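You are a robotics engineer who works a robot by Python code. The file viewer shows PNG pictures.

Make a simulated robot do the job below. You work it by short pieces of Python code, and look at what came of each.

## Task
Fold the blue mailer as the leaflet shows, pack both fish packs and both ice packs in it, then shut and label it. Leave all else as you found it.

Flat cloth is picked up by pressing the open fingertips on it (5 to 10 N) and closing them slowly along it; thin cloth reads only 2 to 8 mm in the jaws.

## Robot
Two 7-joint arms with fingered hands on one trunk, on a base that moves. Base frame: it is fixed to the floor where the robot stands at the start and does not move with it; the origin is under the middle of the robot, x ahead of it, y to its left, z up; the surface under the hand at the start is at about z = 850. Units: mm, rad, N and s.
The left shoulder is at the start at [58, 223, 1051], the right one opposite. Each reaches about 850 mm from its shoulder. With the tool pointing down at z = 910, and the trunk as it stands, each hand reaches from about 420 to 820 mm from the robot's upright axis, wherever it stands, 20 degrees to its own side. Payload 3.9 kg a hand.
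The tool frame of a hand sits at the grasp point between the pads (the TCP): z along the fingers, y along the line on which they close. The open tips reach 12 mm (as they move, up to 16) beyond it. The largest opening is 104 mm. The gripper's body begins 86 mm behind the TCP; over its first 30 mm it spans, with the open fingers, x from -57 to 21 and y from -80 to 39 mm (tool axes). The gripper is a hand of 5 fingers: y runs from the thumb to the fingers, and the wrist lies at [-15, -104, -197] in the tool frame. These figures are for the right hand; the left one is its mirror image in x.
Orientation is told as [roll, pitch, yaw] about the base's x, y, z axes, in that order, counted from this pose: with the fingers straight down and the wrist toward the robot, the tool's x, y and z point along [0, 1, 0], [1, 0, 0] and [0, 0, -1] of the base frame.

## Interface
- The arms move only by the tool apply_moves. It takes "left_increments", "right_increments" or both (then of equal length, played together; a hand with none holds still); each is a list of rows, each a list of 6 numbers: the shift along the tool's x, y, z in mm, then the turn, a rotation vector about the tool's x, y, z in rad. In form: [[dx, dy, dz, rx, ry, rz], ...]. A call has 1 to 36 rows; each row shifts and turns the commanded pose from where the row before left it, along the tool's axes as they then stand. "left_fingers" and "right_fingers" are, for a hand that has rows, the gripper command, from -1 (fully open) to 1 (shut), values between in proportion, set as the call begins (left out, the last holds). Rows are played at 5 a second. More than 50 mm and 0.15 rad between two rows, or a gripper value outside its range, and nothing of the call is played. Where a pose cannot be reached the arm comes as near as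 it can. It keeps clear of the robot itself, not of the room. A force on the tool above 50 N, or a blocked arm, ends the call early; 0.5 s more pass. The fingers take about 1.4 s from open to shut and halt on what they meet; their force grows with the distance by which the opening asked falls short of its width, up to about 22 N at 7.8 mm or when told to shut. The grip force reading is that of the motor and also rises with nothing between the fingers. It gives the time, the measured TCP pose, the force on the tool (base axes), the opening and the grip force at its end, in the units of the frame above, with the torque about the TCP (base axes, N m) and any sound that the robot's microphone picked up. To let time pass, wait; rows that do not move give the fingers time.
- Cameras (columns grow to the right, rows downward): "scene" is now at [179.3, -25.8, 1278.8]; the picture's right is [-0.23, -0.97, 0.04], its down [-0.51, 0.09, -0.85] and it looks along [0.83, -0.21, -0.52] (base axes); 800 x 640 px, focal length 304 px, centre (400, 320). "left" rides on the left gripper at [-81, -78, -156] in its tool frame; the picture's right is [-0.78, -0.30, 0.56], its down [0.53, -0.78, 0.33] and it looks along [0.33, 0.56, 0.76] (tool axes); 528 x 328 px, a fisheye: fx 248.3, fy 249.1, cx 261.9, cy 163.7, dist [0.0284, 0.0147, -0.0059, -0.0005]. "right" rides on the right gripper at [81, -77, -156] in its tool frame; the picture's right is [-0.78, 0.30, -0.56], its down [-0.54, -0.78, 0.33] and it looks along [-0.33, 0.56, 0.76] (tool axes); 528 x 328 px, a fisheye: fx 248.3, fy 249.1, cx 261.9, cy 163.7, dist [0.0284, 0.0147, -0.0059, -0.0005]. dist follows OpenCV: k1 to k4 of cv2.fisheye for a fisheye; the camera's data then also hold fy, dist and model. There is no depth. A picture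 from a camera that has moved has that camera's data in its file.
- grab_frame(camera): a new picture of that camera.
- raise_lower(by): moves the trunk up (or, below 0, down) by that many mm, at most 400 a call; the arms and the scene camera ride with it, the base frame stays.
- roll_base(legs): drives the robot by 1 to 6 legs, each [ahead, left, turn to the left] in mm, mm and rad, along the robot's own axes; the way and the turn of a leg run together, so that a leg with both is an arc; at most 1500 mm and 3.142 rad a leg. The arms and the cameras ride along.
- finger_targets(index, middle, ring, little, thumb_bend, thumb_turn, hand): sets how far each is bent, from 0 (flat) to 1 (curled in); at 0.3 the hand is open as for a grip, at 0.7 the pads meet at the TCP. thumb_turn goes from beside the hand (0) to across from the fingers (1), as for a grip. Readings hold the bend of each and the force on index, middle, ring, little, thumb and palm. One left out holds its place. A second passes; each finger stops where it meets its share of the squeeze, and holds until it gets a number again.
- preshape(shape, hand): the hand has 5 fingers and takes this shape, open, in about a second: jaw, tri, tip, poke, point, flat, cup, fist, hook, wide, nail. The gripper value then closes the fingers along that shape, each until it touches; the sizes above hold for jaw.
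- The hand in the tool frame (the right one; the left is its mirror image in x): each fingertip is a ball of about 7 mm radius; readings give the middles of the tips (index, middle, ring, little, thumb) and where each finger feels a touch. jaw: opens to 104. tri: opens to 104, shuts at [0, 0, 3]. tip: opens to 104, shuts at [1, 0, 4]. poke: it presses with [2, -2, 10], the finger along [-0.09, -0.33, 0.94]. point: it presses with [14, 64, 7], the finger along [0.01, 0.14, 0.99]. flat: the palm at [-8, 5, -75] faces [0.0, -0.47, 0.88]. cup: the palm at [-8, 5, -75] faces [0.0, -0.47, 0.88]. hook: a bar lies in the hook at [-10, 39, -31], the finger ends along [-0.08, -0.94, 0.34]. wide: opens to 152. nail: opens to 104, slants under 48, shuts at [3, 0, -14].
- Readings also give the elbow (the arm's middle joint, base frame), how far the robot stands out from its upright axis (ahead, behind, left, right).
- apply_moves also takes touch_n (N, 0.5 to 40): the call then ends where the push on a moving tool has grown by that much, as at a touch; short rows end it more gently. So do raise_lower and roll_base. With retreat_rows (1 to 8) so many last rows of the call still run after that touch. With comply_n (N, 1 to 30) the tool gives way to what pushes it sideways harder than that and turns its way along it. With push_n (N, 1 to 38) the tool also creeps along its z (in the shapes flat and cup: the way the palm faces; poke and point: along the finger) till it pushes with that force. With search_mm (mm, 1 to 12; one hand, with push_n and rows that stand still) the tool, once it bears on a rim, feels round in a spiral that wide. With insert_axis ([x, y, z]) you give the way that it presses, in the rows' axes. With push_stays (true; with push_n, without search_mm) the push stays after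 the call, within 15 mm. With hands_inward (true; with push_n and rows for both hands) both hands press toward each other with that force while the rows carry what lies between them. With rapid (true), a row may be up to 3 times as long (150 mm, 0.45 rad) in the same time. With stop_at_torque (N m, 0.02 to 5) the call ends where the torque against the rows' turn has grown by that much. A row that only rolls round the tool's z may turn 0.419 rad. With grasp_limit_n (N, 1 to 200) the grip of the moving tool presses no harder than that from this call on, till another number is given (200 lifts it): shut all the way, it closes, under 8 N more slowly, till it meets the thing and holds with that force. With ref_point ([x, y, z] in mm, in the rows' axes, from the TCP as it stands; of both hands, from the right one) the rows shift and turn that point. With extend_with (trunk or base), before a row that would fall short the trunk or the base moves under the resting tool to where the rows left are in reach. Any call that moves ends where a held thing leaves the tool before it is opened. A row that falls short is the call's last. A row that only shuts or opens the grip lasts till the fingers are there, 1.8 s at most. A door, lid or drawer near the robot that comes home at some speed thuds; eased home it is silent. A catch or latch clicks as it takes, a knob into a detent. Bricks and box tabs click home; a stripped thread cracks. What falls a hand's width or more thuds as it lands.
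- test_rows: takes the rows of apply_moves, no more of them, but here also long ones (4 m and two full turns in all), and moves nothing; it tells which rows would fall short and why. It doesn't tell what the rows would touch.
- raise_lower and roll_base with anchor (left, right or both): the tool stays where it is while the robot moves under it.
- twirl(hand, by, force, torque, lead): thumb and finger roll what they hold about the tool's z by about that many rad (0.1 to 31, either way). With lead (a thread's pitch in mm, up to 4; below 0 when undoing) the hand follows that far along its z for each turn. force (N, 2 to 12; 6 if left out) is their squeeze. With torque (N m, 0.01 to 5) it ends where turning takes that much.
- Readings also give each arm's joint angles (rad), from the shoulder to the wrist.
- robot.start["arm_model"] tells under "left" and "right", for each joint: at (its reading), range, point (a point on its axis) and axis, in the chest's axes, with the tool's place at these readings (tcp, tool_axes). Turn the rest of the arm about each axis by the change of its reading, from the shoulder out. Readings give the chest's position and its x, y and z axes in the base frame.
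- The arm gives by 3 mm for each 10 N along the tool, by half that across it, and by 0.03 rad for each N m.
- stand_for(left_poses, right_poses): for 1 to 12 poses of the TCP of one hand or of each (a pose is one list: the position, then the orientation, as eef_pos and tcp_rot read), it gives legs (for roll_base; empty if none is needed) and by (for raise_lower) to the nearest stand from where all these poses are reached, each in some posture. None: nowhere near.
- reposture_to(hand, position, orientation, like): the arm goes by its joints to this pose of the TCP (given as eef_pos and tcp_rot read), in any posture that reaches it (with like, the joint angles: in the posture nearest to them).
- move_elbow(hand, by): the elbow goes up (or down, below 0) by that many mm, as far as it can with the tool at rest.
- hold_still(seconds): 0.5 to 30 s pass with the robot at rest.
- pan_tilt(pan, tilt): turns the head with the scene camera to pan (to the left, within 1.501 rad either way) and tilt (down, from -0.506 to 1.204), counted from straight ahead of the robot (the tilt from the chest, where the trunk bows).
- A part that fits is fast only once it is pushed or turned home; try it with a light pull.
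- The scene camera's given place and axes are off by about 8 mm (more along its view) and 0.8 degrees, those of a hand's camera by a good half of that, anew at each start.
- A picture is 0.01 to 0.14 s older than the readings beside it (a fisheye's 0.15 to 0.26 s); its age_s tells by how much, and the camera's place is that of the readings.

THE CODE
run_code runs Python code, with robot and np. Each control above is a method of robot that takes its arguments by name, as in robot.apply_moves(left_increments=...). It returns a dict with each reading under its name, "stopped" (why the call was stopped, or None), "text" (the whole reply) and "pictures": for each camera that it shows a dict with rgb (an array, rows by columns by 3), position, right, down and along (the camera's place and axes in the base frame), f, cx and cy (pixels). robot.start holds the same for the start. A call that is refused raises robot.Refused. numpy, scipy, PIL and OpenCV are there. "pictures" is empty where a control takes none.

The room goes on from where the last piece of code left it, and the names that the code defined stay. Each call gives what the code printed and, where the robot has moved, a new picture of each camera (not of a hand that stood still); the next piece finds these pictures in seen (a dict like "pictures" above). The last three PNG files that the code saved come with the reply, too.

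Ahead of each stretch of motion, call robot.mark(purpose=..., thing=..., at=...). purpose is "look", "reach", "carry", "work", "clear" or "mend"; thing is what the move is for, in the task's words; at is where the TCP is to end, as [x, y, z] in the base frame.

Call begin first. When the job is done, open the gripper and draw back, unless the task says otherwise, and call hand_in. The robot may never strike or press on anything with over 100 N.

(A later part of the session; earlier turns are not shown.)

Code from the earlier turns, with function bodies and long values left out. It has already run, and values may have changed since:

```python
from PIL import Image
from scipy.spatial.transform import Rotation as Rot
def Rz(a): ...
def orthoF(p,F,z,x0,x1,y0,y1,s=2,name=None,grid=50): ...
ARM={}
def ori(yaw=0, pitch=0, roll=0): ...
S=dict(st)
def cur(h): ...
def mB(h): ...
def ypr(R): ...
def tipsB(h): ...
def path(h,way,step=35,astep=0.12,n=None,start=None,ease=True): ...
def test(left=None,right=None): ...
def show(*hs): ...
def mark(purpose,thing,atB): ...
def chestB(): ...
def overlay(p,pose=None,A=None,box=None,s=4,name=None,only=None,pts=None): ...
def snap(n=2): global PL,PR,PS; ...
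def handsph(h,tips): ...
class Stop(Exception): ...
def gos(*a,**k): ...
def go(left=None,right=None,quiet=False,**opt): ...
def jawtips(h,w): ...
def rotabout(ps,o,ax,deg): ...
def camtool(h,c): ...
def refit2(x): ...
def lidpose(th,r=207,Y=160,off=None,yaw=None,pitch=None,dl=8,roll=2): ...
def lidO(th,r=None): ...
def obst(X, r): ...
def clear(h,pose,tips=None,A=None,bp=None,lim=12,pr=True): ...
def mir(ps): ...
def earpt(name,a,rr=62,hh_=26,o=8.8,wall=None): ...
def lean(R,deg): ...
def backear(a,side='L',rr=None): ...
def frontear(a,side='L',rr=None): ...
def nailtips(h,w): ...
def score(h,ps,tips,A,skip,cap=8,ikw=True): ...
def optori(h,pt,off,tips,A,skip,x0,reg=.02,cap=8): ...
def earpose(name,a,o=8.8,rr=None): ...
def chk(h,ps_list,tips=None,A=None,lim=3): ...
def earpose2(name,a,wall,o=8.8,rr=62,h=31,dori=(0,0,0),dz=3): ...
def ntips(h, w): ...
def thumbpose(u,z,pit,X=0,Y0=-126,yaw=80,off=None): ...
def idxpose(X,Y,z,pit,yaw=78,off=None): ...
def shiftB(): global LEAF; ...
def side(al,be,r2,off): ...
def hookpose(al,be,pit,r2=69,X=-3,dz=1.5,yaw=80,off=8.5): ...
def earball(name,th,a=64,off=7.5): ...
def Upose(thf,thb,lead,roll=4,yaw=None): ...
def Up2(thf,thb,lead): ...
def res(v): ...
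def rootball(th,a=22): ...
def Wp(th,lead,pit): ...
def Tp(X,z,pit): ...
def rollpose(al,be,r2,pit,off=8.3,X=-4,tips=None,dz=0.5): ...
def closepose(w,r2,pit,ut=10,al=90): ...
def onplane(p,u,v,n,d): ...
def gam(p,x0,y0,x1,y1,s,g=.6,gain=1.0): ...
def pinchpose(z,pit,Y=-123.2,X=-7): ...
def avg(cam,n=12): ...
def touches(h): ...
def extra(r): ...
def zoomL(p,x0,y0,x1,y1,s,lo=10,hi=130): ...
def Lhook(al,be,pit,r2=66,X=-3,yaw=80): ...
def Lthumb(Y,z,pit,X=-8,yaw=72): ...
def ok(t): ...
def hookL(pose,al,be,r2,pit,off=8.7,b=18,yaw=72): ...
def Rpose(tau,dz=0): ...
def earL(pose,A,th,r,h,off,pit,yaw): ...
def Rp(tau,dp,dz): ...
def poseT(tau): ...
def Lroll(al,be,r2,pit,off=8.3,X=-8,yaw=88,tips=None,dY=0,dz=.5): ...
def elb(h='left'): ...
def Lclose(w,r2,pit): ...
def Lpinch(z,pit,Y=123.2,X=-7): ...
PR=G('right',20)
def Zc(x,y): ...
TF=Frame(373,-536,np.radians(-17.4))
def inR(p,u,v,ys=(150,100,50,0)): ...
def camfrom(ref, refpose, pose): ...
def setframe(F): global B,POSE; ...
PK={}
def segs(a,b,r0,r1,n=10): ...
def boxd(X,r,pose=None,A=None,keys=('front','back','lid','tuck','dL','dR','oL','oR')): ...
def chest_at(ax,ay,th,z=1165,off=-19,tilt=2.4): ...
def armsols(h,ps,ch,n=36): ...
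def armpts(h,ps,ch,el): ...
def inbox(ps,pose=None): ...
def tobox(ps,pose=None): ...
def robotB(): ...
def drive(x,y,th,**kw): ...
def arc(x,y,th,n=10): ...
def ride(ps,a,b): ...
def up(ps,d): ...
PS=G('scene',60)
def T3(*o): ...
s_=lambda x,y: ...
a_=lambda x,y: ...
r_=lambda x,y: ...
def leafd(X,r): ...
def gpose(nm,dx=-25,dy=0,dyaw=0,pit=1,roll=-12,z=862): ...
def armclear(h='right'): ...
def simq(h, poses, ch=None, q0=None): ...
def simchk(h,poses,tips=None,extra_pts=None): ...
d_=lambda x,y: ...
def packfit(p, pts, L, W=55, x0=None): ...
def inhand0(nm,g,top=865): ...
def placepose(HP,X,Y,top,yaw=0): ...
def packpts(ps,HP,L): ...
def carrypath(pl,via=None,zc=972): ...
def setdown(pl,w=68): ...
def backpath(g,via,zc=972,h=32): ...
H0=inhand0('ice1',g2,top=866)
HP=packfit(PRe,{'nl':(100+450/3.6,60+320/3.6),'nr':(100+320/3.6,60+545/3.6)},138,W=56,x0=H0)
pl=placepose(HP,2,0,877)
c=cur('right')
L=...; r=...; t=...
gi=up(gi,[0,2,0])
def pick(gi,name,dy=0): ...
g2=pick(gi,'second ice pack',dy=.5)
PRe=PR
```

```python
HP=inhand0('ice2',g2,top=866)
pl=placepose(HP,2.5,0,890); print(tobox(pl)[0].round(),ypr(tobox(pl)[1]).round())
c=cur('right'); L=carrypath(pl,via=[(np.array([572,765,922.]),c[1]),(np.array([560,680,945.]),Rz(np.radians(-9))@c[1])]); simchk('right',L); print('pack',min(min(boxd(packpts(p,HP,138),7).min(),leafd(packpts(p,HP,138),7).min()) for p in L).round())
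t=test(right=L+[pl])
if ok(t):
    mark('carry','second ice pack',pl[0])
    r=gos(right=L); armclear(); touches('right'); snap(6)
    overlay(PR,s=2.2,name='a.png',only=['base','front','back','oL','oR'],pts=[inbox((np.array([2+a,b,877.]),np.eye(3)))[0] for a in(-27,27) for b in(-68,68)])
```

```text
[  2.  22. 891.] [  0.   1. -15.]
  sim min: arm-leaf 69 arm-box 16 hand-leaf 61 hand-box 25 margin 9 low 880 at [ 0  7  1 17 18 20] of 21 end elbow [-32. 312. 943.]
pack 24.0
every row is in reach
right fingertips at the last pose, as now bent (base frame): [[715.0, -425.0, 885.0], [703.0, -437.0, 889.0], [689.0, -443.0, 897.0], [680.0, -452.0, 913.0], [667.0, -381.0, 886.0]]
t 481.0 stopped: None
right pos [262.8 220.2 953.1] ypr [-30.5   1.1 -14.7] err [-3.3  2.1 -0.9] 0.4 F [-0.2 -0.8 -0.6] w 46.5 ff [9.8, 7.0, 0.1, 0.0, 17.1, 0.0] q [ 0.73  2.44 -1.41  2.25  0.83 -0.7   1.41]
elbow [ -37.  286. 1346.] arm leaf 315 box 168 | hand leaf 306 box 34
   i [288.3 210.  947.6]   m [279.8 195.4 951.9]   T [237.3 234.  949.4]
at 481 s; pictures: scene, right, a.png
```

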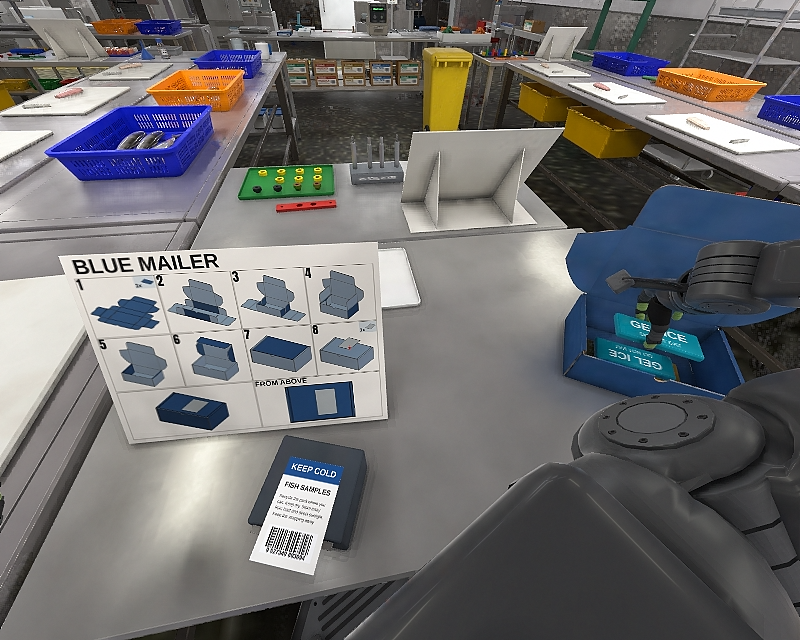

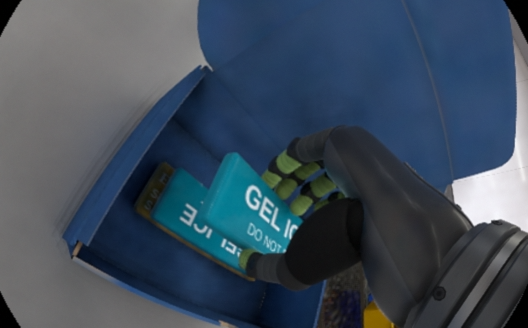

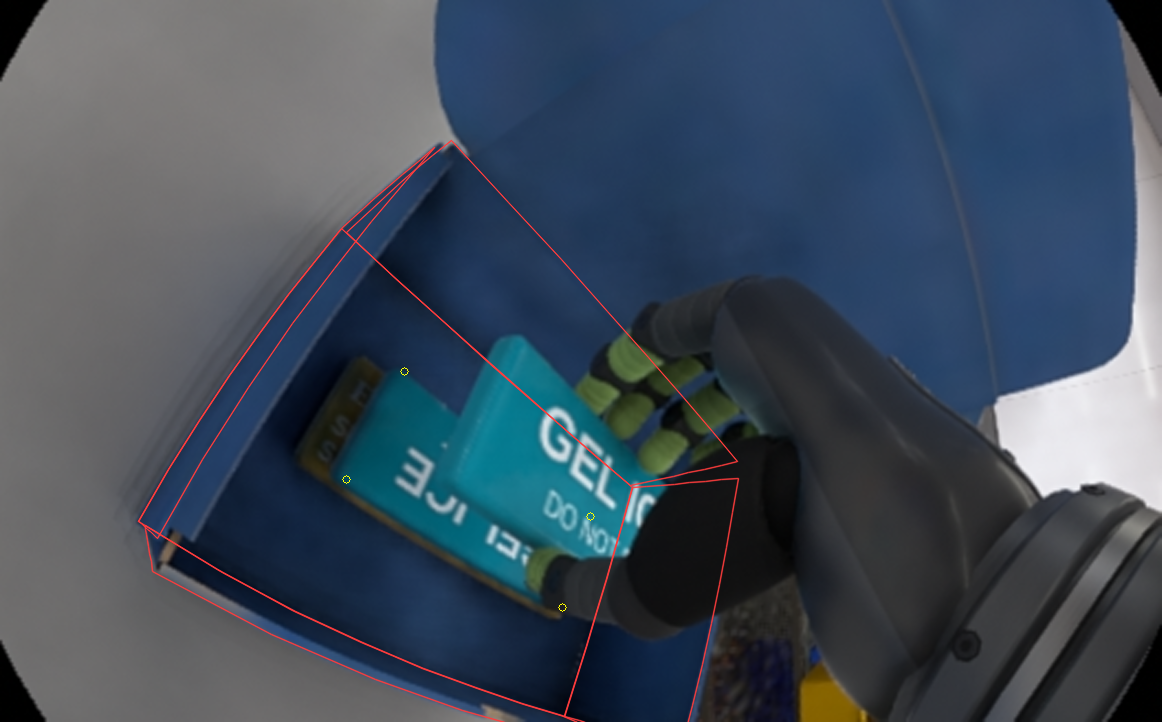

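```python
r=setdown(pl); print(tobox(mB('right'))[0].round(1))
PK['black']=np.array([583,883.3,.3,168])
q_ice=[1.04,0.5,-0.65,1.03,1.23,-1.2,-1.07]
Cj,rj,_=handsph('right',jawtips('right',66))
for dx,roll,dyaw,pit in [(-36,-22,4,3),(-36,-15,4,3),(-30,-15,6,4),(-36,-10,4,3),(-25,-15,4,3),(-36,-15,10,4)]:
    g=gpose('black',dx=dx,dy=-3,roll=roll,dyaw=dyaw,pit=pit,z=862)
    o=simq('right',[gpose('ice2',dx=-24,roll=-15),g],q0=q_ice)[-1]
    if o is None: print(dx,roll,'none'); continue
    A_,r_=armpts('right',g,chestB(),o[2]); X=Cj@g[1].T+g[0]; Sh=chestB()[0]+chestB()[1]@ARM['right']['S']
    print((dx,roll,dyaw,pit),'d',round(np.linalg.norm(g[0]+g[1]@ARM['right']['wt']-Sh)),'q',o[1].round(2),'elbow',o[2].round(),'arm',round(leafd(A_,r_).min()),'hand',round(leafd(X,rj).min()))
```

```text
t 483.3 stopped: stopped in row 4 (right hand): the force on the tool changed by as much as was asked; the commanded pose now lies on the row's line, as far along as the tool got
right pos [263.5 219.4 891.7] ypr [-30.5   1.1 -14.7] err [-1.   0.6  0.8] 0.0 F [ 0.1 -0.4 -0.2] w 46.7 ff [9.8, 7.3, 0.8, 0.1, 17.5, 0.1] q [ 0.83  2.28 -1.59  2.21  0.59 -0.77  1.56]
   i [289.  209.3 885.9]   m [281.7 195.9 891.1]   r [269.2 188.6 891.4]   T [238.3 233.3 888.5]
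[ -0.5  21.8 891.7]
(-36, -22, 4, 3) d 555 q [ 1.    0.39 -0.66  1.12  1.11 -1.09 -1.04] elbow [281. 558. 996.] arm 21 hand 19
(-36, -15, 4, 3) d 576 q [ 1.07  0.35 -0.66  0.97  1.18 -1.17 -1.07] elbow [ 289.  576. 1012.] arm 20 hand 39
(-30, -15, 6, 4) d 585 q [ 1.09  0.33 -0.64  0.9   1.23 -1.17 -1.17] elbow [ 291.  582. 1017.] arm 19 hand 49
(-36, -10, 4, 3) d 592 q [ 1.12  0.31 -0.64  0.84  1.23 -1.22 -1.1 ] elbow [ 293.  591. 1025.] arm 13 hand 54
(-25, -15, 4, 3) d 586 q [ 1.1   0.32 -0.65  0.89  1.19 -1.16 -1.12] elbow [ 291.  585. 1019.] arm 16 hand 50
(-36, -15, 10, 4) d 587 q [ 1.09  0.33 -0.63  0.88  1.26 -1.21 -1.24] elbow [ 291.  583. 1018.] arm 19 hand 53
at 483 s; pictures: scene, right
```

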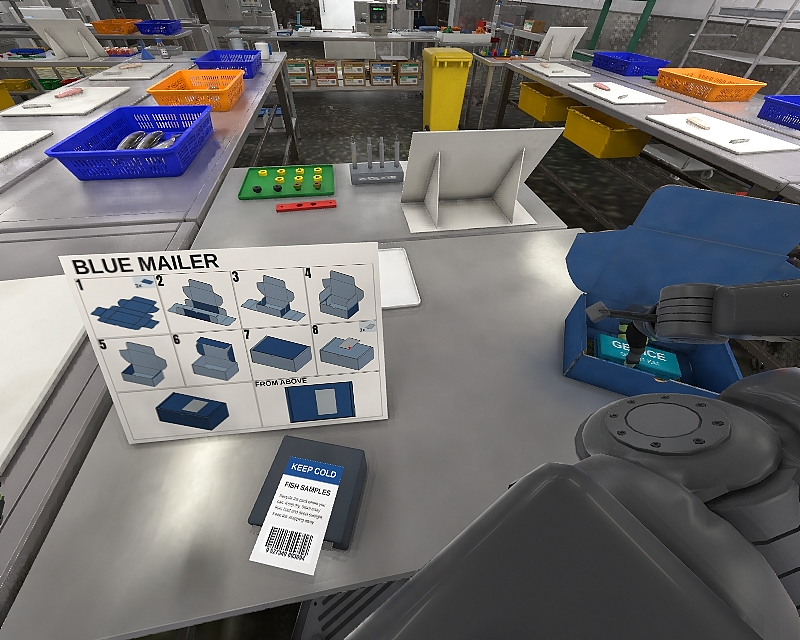

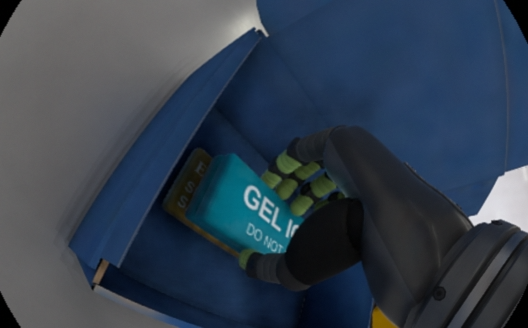

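```python
gk=gpose('black',dx=-35,dy=-3.5,roll=-16,dyaw=3,pit=1.5,z=859.5)
pre=up(gk,[0,-45,38])
c=cur('right'); bb=tobox(c)
L=backpath(pre,[((500,585,962),.6),((555,700,945),.92),((556,780,918),1)],h=0); print(len(L))
simchk('right',L[8:]+[up(gk,25),gk],tips=jawtips('right',66)); t=test(right=L+[up(gk,25),gk])
if ok(t):
    mark('reach','black fish pack',gk[0])
    r=go(right=L,right_fingers=1-66/52); armclear(); snap(10)
    print(tipsB('right').round(1))
    Image.fromarray(orthoF(PR,TF,865,470,690,780,980,s=4.5,grid=20)).save('a.png'); Image.fromarray(gam(PS,300,160,560,360,4.5,.8)).save('b.png')
```

```text
25
  sim min: arm-leaf 17 arm-box 55 hand-leaf 34 hand-box 58 margin 16 low 964 at [17 11 18  0  0 18] of 19 end elbow [ 297.  562. 1026.]
every row is in reach
right fingertips at the last pose, as now bent (base frame): [[1166.0, 169.0, 860.0], [1182.0, 165.0, 865.0], [1193.0, 152.0, 874.0], [1206.0, 154.0, 889.0], [1156.0, 104.0, 861.0]]
t 490.4 stopped: None
right pos [553.4 833.3 900.2] ypr [ 93.5   1.5 -16. ] err [ 3.3 -1.3 -1. ] 0.2 F [-0.2 -0.4  0.1] w 65.0 ff [0.0, 0.0, 0.0, 0.1, 0.1, 0.0] q [ 1.06  0.49 -0.66  1.17  1.21 -1.23 -0.97]
elbow [ 298.  530. 1014.] arm leaf 44 box 140 | hand leaf 56 box 368
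[[546.3 872.1 896.1]
 [562.6 873.3 900.4]
 [576.6 874.3 908.5]
 [587.4 876.2 924.4]
 [556.2 792.9 896.9]]
at 490 s; pictures: scene, right, a.png, b.png
```

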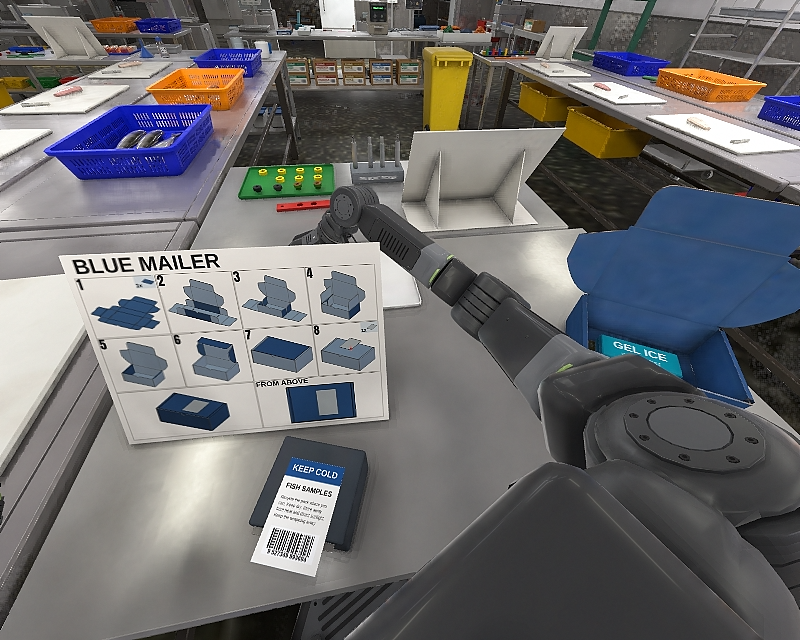

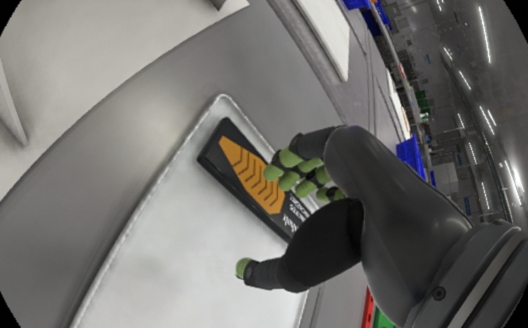

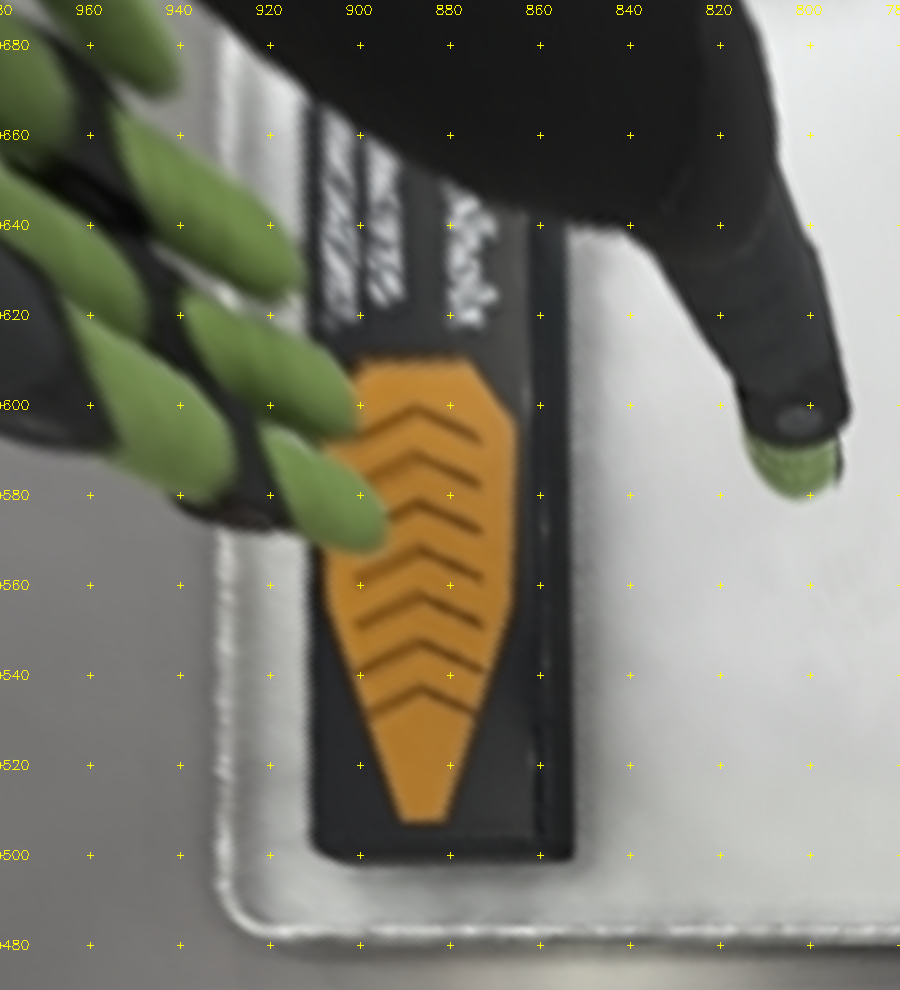

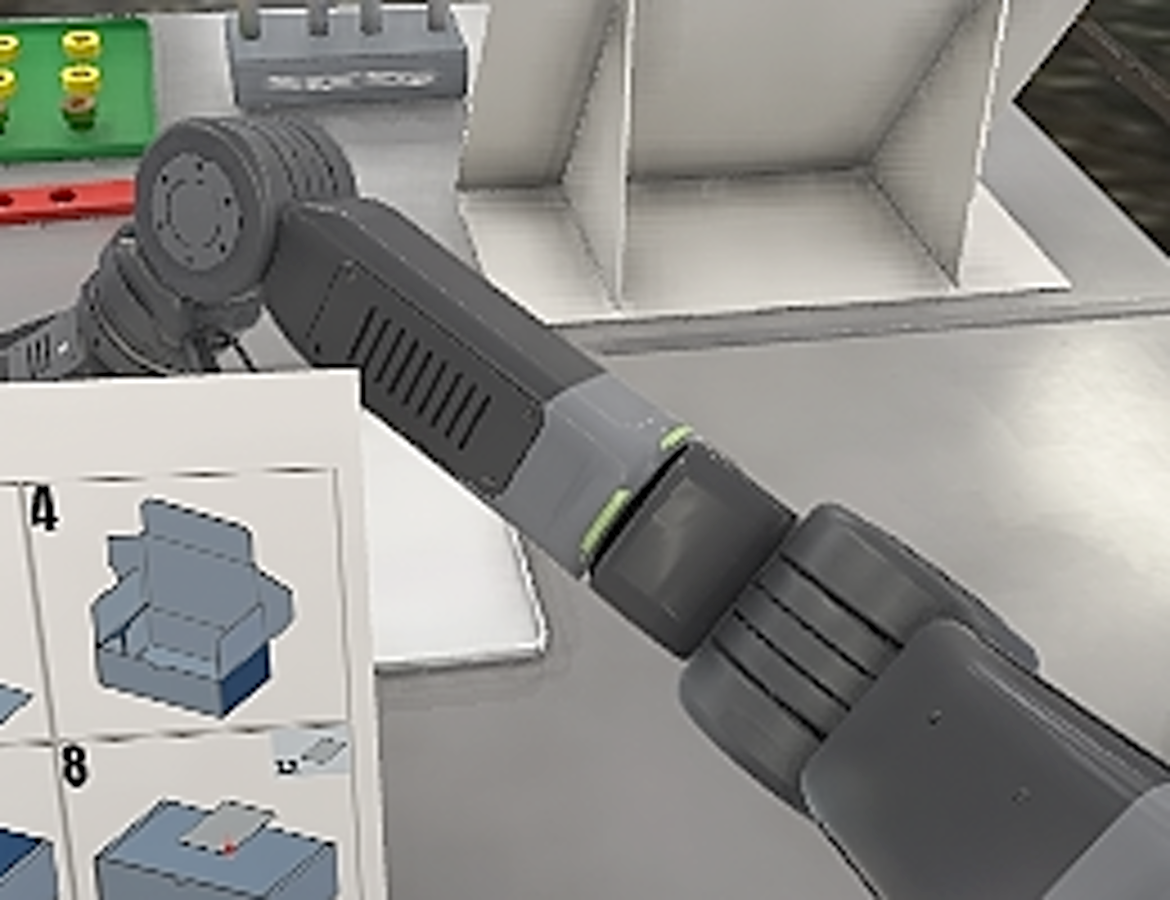

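```python
gk=up(gk,[0,1.8,0]); PK['black']=np.array([584,884.2,.3,168])
r=gos(right=path('right',[up(gk,[0,-10,30]),up(gk,20)],step=20)); armclear()
if abs(tipsB('right')[0][1]-919.5)>1.5: gk=up(gk,[0,919.5-tipsB('right')[0][1],0]); print('shift',gk[0])
g2=pick(gk,'black fish pack',dy=1); armclear()
snap(6); PRe=PR; Image.fromarray(gam(PR,100,60,400,328,3.6,.9)).save('a.png')
```

```text
t 491.7 stopped: None
right pos [552.2 880.7 884.3] ypr [ 93.5   1.5 -16. ] err [ 2.1 -0.7  1.1] 0.2 F [-0.  -0.2  0.8] w 65.0 ff [0.1, 0.0, 0.0, 0.1, 0.0, 0.0] q [ 1.09  0.38 -0.7   1.04  1.16 -1.18 -0.97]
elbow [ 298.  570. 1019.] arm leaf 17 box 179 | hand leaf 43 box 414
t 493.9 stopped: stopped in row 5 (right hand): the force on the tool changed by as much as was asked; the commanded pose now lies on the row's line, as far along as the tool got
right pos [552.6 881.9 866.6] ypr [ 93.5   1.4 -16. ] err [-0.6  1.3 -0.1] 0.0 F [0.1 0.7 1.1] w 64.8 ff [0.0, 0.0, 0.0, 0.0, 1.0, 0.0] q [ 1.07  0.36 -0.7   1.01  1.16 -1.15 -1.  ]
   T [554.9 836.1 853.9]
[[545.2 922.3 861.8]
 [561.7 921.8 866.7]
 [575.8 922.9 874.8]
 [586.6 924.8 890.6]
 [555.3 841.4 863.4]]
t 495.5 stopped: None
right pos [553.1 882.3 867.4] ypr [ 93.4   1.5 -16. ] err [-0.1  0.7 -0.7] 0.1 F [ 0.5 -0.2 -0.4] w 49.3 ff [10.0, 4.7, 0.0, 0.0, 15.2, 0.0] q [ 1.07  0.36 -0.7   1.02  1.16 -1.15 -1.  ]
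   i [546.7 910.5 862.4]   m [563.  910.5 865.6]   T [555.8 854.8 863.2]
t 496.6 stopped: None
right pos [551.4 883.4 897.2] ypr [ 93.4   1.5 -16. ] err [-1.8  1.8  0.3] 0.1 F [ 0.4 -0.3 -1. ] w 47.9 ff [10.9, 4.7, 0.0, 0.0, 14.7, 0.0] q [ 1.11  0.38 -0.7   1.06  1.15 -1.2  -0.96]
   i [544.6 912.  892.6]   m [563.2 913.1 891.2]   T [554.8 856.8 893.7]
elbow [ 300.  570. 1027.] arm leaf 13 box 182 | hand leaf 47 box 417
at 497 s; pictures: scene, right, a.png
```

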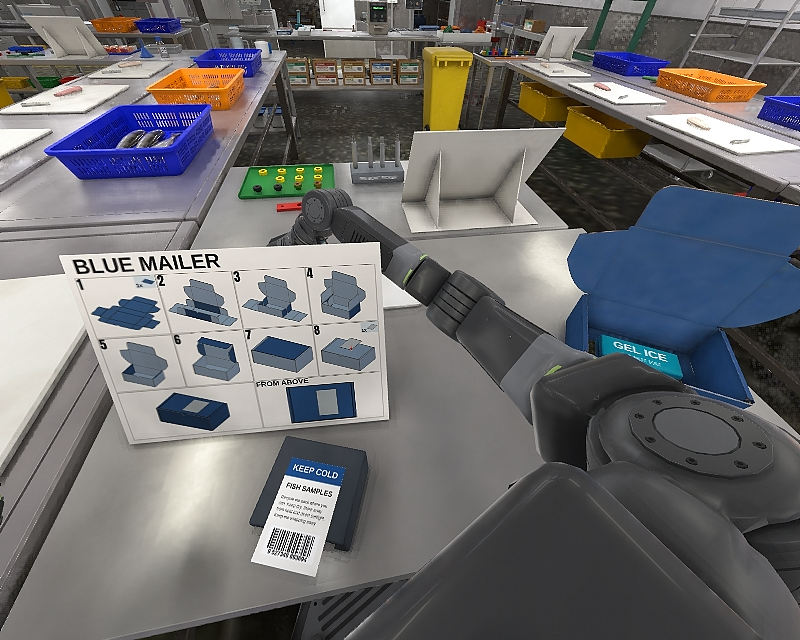

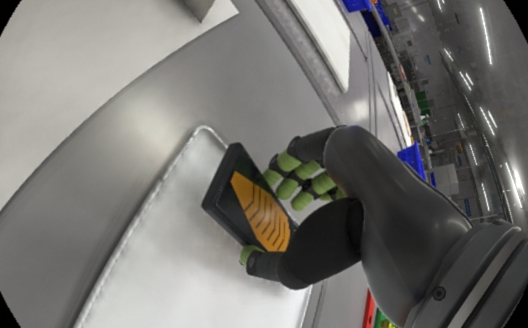

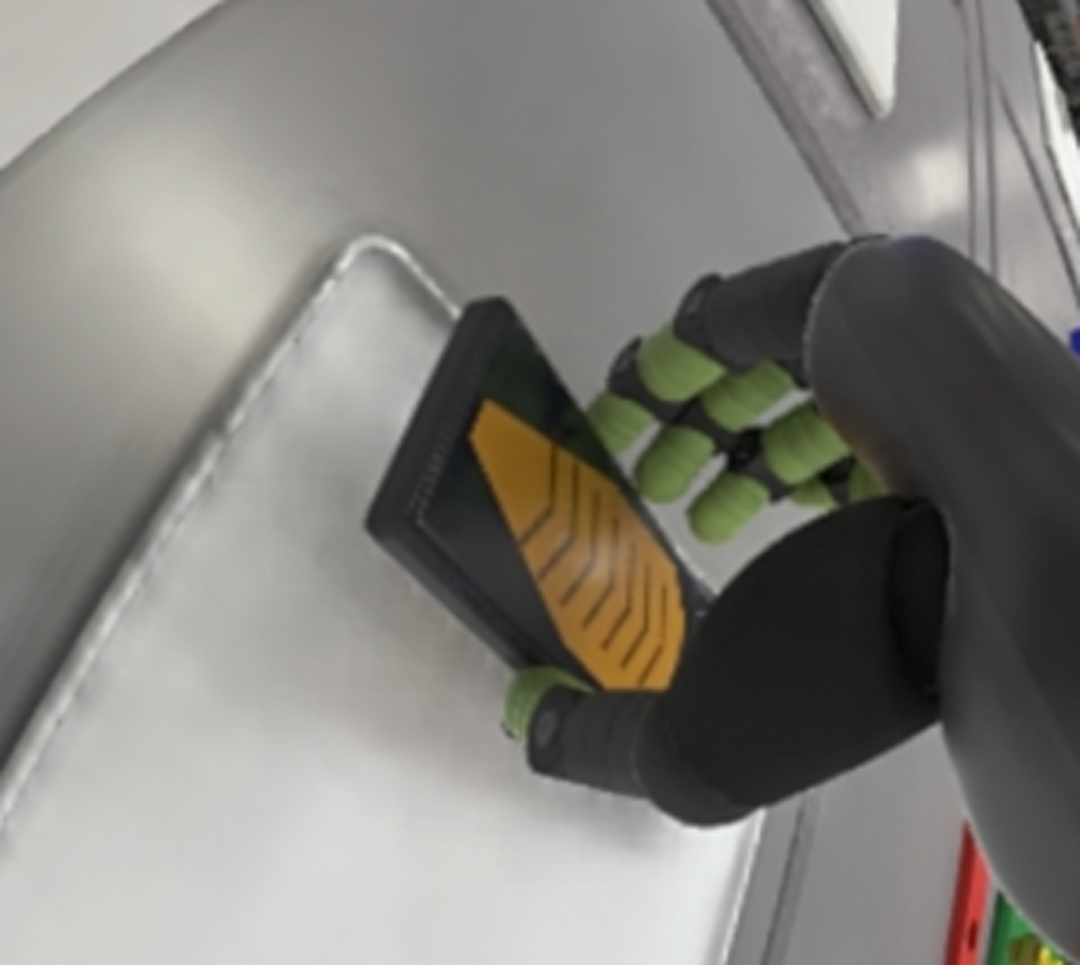

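```python
c=cur('right')
L=path('right',[(np.array([558,820,903.]),c[1]),(np.array([562,745,914.]),Rz(np.radians(-4))@c[1])],step=25)
r=go(right=L); touches('right'); armclear()
snap(8); PRe=PR; Image.fromarray(gam(PR,100,60,400,328,3.6,.9)).save('a.png'); Image.fromarray(gam(PS,340,200,450,320,8,.8)).save('b.png')
```

```text
t 498.5 stopped: None
right pos [561.6 743.7 911. ] ypr [ 89.8   1.5 -15.9] err [-0.4 -1.3 -3. ] 0.3 F [ 0.2  0.6 -0.8] w 46.6 ff [11.7, 5.0, 0.0, 0.0, 14.9, 0.0] q [ 0.97  0.67 -0.56  1.29  1.27 -1.28 -0.98]
   i [557.5 772.5 906. ]   m [572.9 772.4 905.4]   T [563.9 716.6 908.1]
elbow [ 285.  467. 1016.] arm leaf 95 box 85 | hand leaf 65 box 285
at 499 s; pictures: scene, right, a.png, b.png
```

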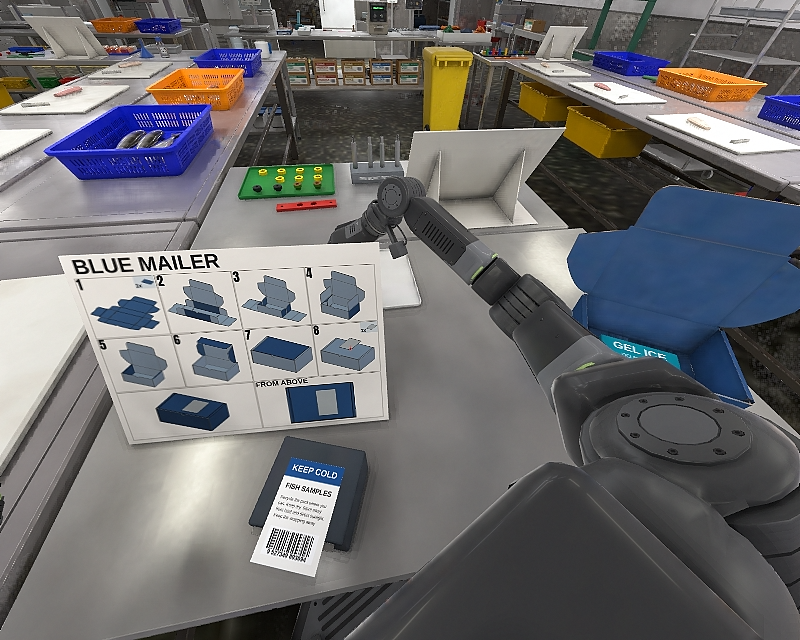

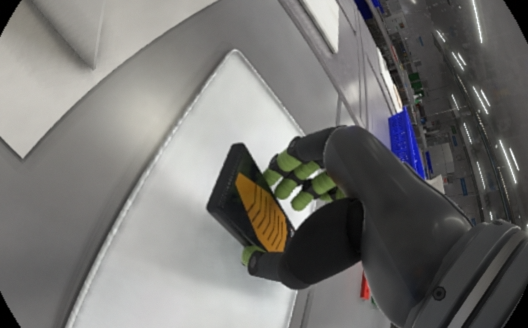

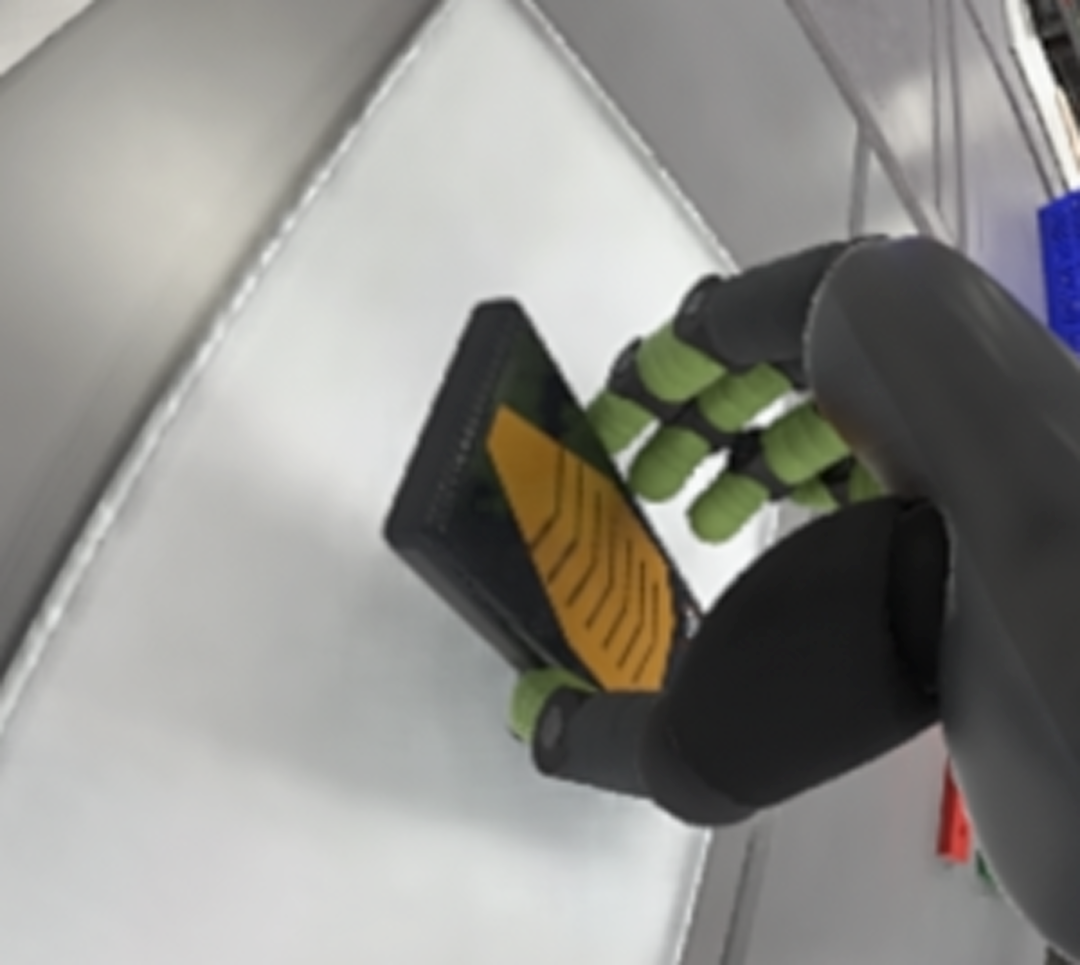

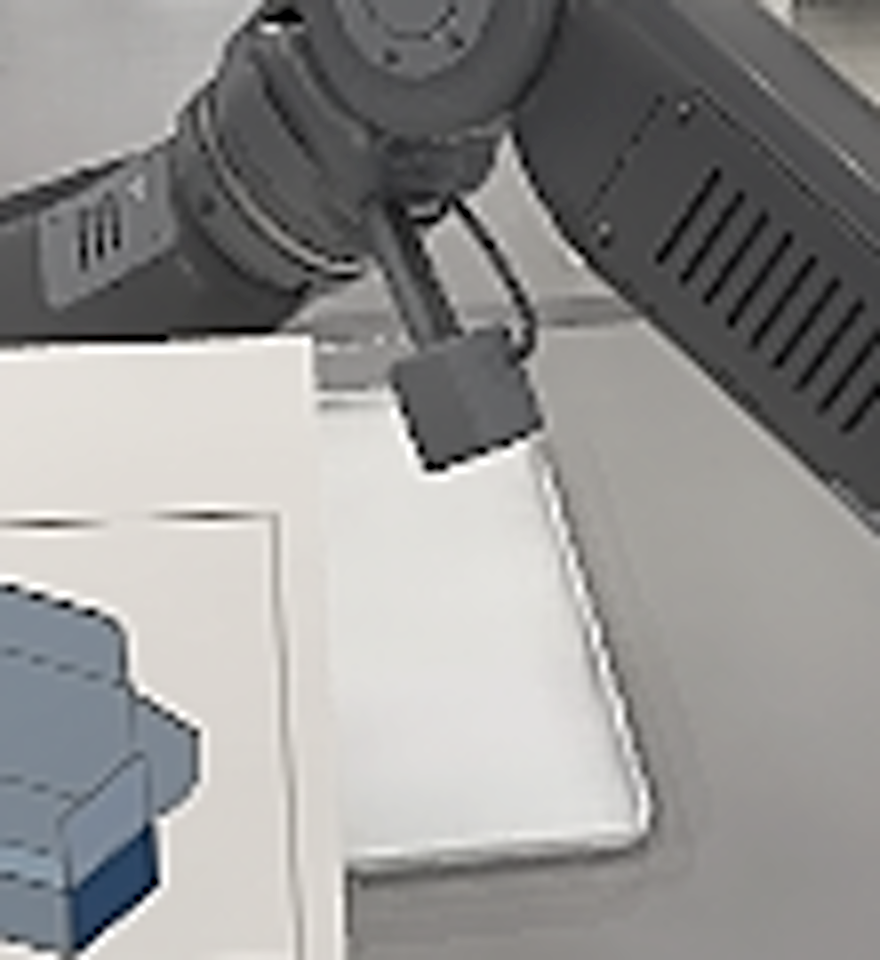

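```python
import inspect
snap(2)
Image.fromarray(PS['rgb']).save('s.png')
Image.fromarray(PR['rgb']).resize((1056,656),Image.BICUBIC).save('r.png')
orthoF(PR,TF,865,450,750,560,960,2,'o.png')
show('right'); touches('right'); print(tipsB('right').round(1))
```

```text
right pos [561.6 743.7 911. ] ypr [ 89.8   1.5 -15.9] err [-0.4 -1.3 -3. ] 0.3 F [ 0.2  0.6 -0.8] w 46.6 ff [11.7, 5.0, 0.0, 0.0, 14.9, 0.0] q [ 0.97  0.67 -0.56  1.29  1.27 -1.28 -0.98]
   i [557.5 772.5 906. ]   m [572.9 772.4 905.4]   T [563.9 716.6 908.1]
[[556.9 777.  907.3]
 [573.3 773.7 910.4]
 [588.1 770.5 920. ]
 [600.2 785.1 935.6]
 [563.4 711.6 907.6]]
at 499 s; pictures: s.png, r.png, o.png
```

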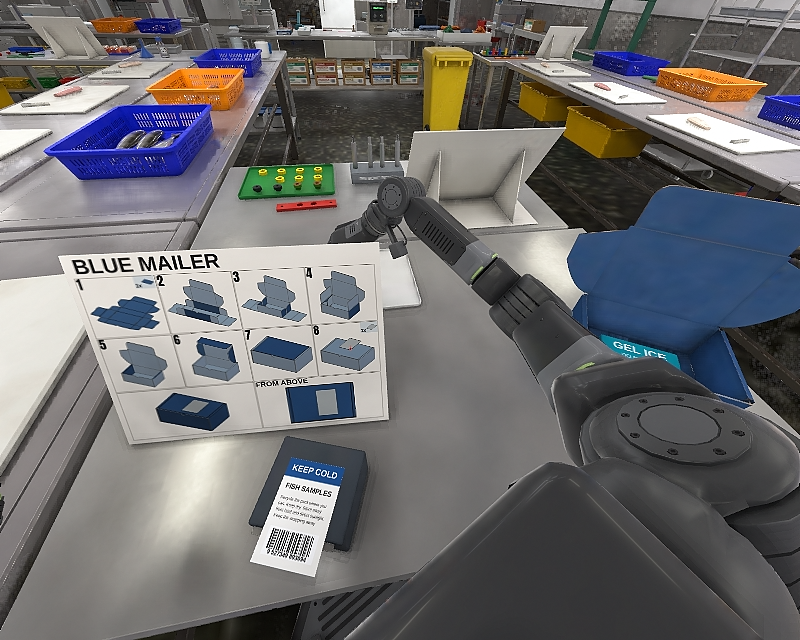

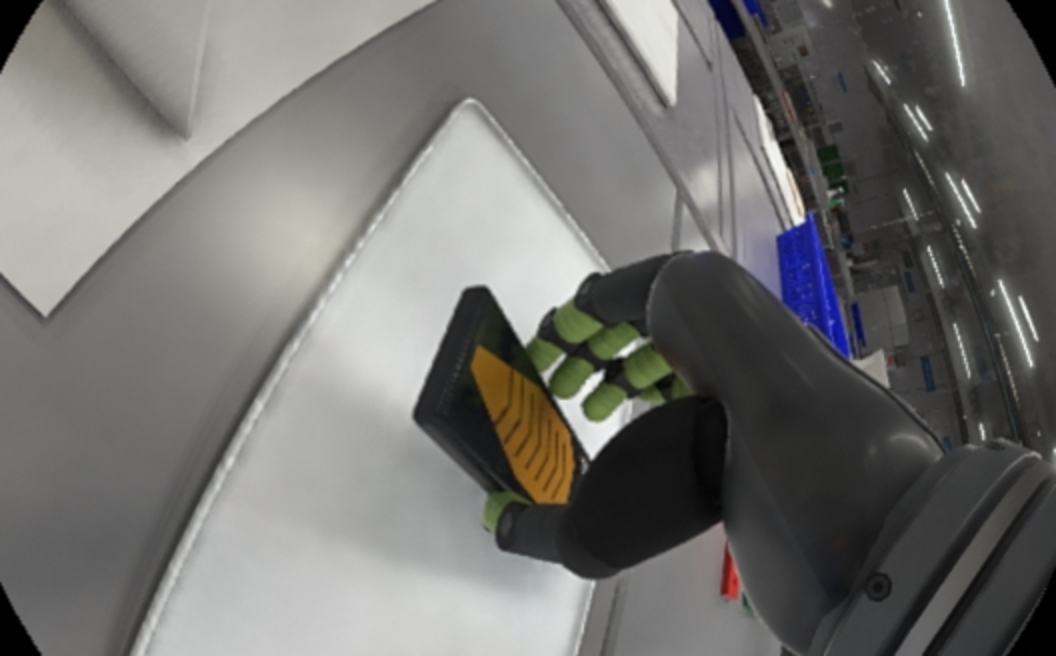

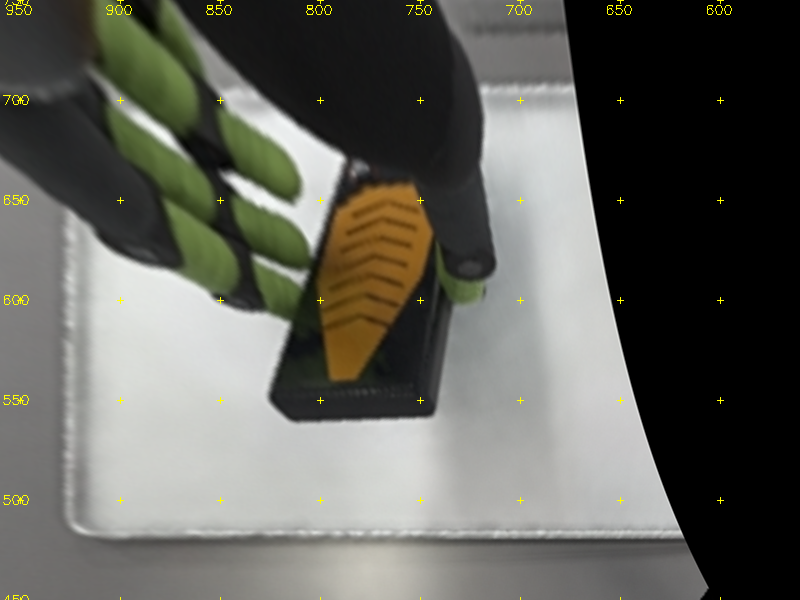

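```python
c=cur('right')
tgt=(np.array([561.,744.,861.5]),Rot.from_euler('y',np.radians(-10)).as_matrix()@ori(90,0.8,0))
print(ypr(tgt[1]))
w=path('right',[up(tgt,10)],step=16)
t=test(right=w+[tgt]); assert ok(t)
mark('mend','black fish pack',tgt[0])
r=gos(right=w,quiet=True)
r=go(right=[up(tgt,6),up(tgt,3),tgt,up(tgt,-3),up(tgt,-5)],touch_n=3); touches('right'); print(tipsB('right').round(1))
snap(2)
Image.fromarray(PR['rgb']).resize((1056,656),Image.BICUBIC).save('r.png')
orthoF(PR,TF,865,450,750,600,900,3,'o.png',grid=25)
```

```text
[ 90.14   0.79 -10.  ]
every row is in reach
right fingertips at the last pose, as now bent (base frame): [[1135.0, 41.0, 857.0], [1150.0, 32.0, 859.0], [1164.0, 24.0, 866.0], [1181.0, 34.0, 881.0], [1122.0, -24.0, 858.0]]
t 500.7 stopped: stopped in row 2 (right hand): the force on the tool changed by as much as was asked; the commanded pose now lies on the row's line, as far along as the tool got
right pos [560.9 743.3 876.8] ypr [ 89.9   1.5 -10.3] err [ 0.6 -0.2  1.8] 0.0 F [ 0.  -0.7  2.6] w 40.1 ff [14.8, 5.6, 0.0, 0.1, 12.1, 0.0] q [ 0.97  0.62 -0.56  1.14  1.31 -1.31 -1.04]
   i [560.  778.7 865.6]   m [568.9 764.4 867.7]   T [561.1 723.  873.5]
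[[555.7 775.6 872.1]
 [572.2 766.5 877.1]
 [587.4 766.5 882.4]
 [601.5 784.9 897.6]
 [561.4 718.5 874. ]]
at 501 s; pictures: scene, right, r.png, o.png
```

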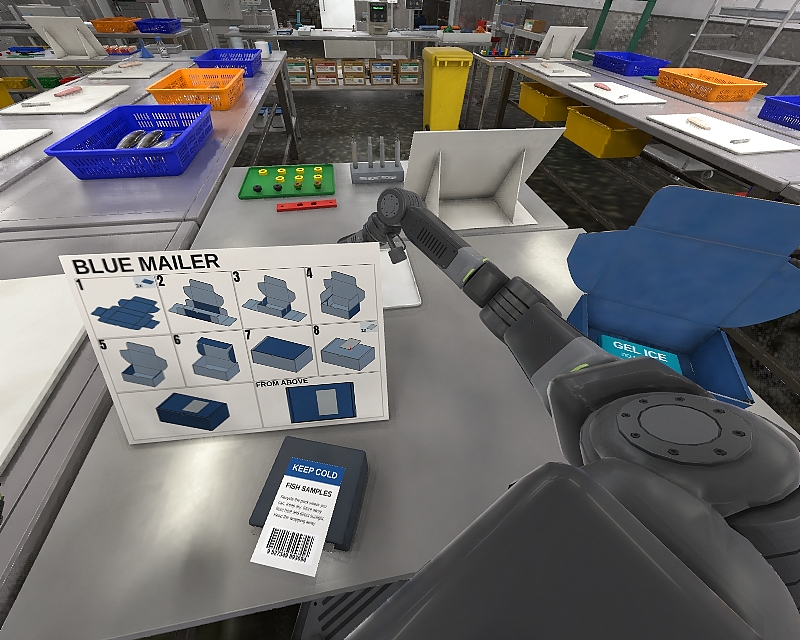

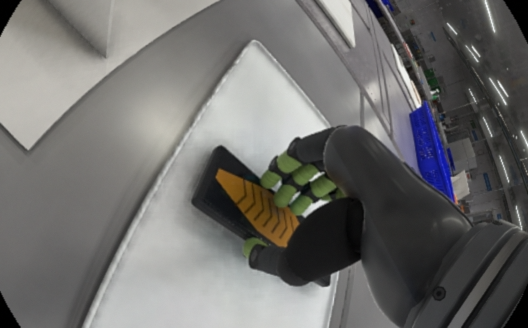

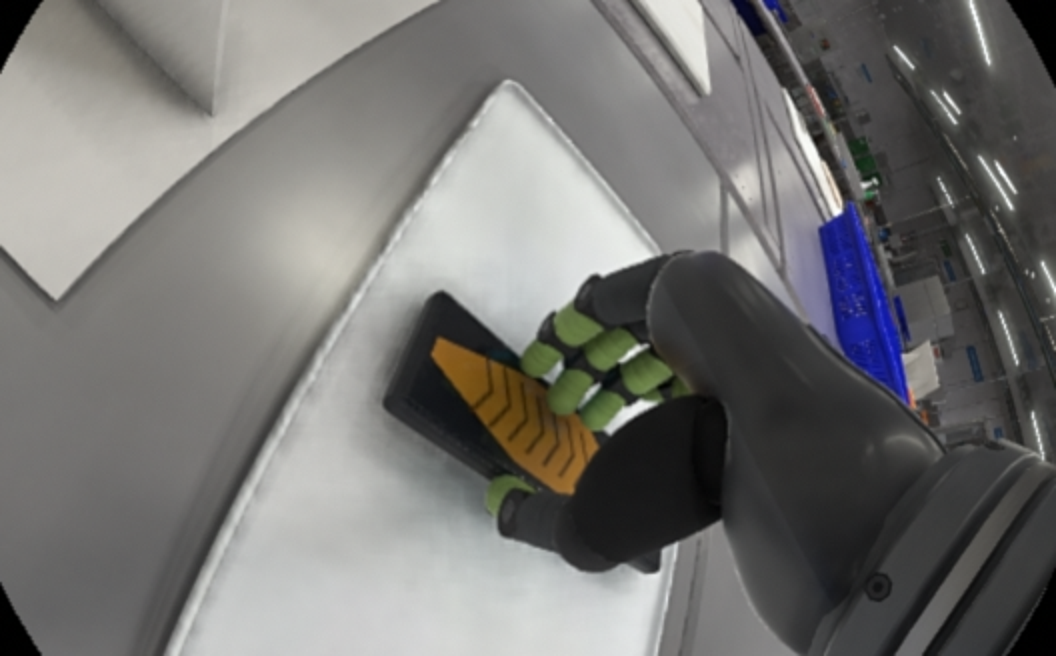

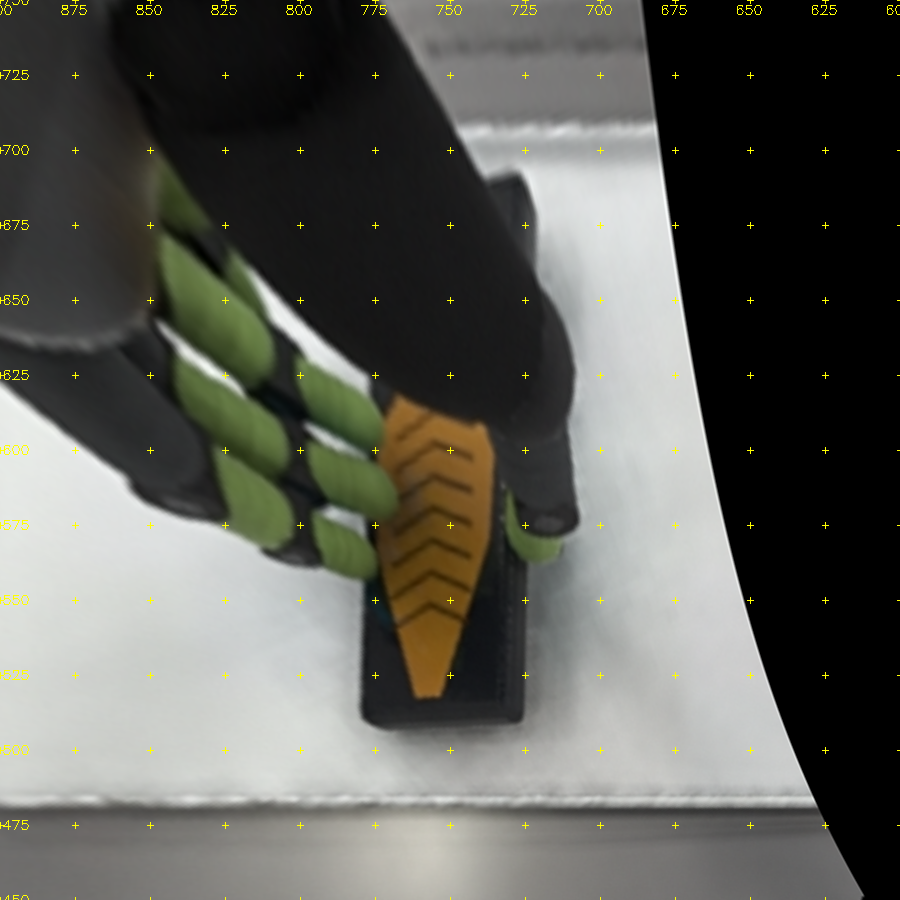

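```python
c=cur('right')
r=go(right=[c,c,c,(c[0]+[4,2,0],c[1]),(c[0]+[10,4,0],c[1])],right_fingers=1-84/52); touches('right'); print(tipsB('right').round(1))
snap(2)
Image.fromarray(PR['rgb']).resize((1056,656),Image.BICUBIC).save('r.png')
orthoF(PR,TF,865,450,750,600,900,3,'o.png',grid=25)
```

```text
t 503.2 stopped: None
right pos [570.2 747.5 876. ] ypr [ 90.1   0.7 -10.1] err [-0.1 -0.1  1. ] 0.8 F [-0.3 -1.3  1.3] w 82.9 ff [1.4, 0.1, 0.0, 0.1, 0.1, 0.0] q [ 1.01  0.59 -0.58  1.07  1.3  -1.31 -1.08]
   i [565.  796.  865.5]
[[564.6 794.9 871.1]
 [581.4 796.3 874.6]
 [596.2 796.8 881.1]
 [609.3 797.8 899.1]
 [571.1 697.  872. ]]
at 503 s; pictures: scene, right, r.png, o.png
```

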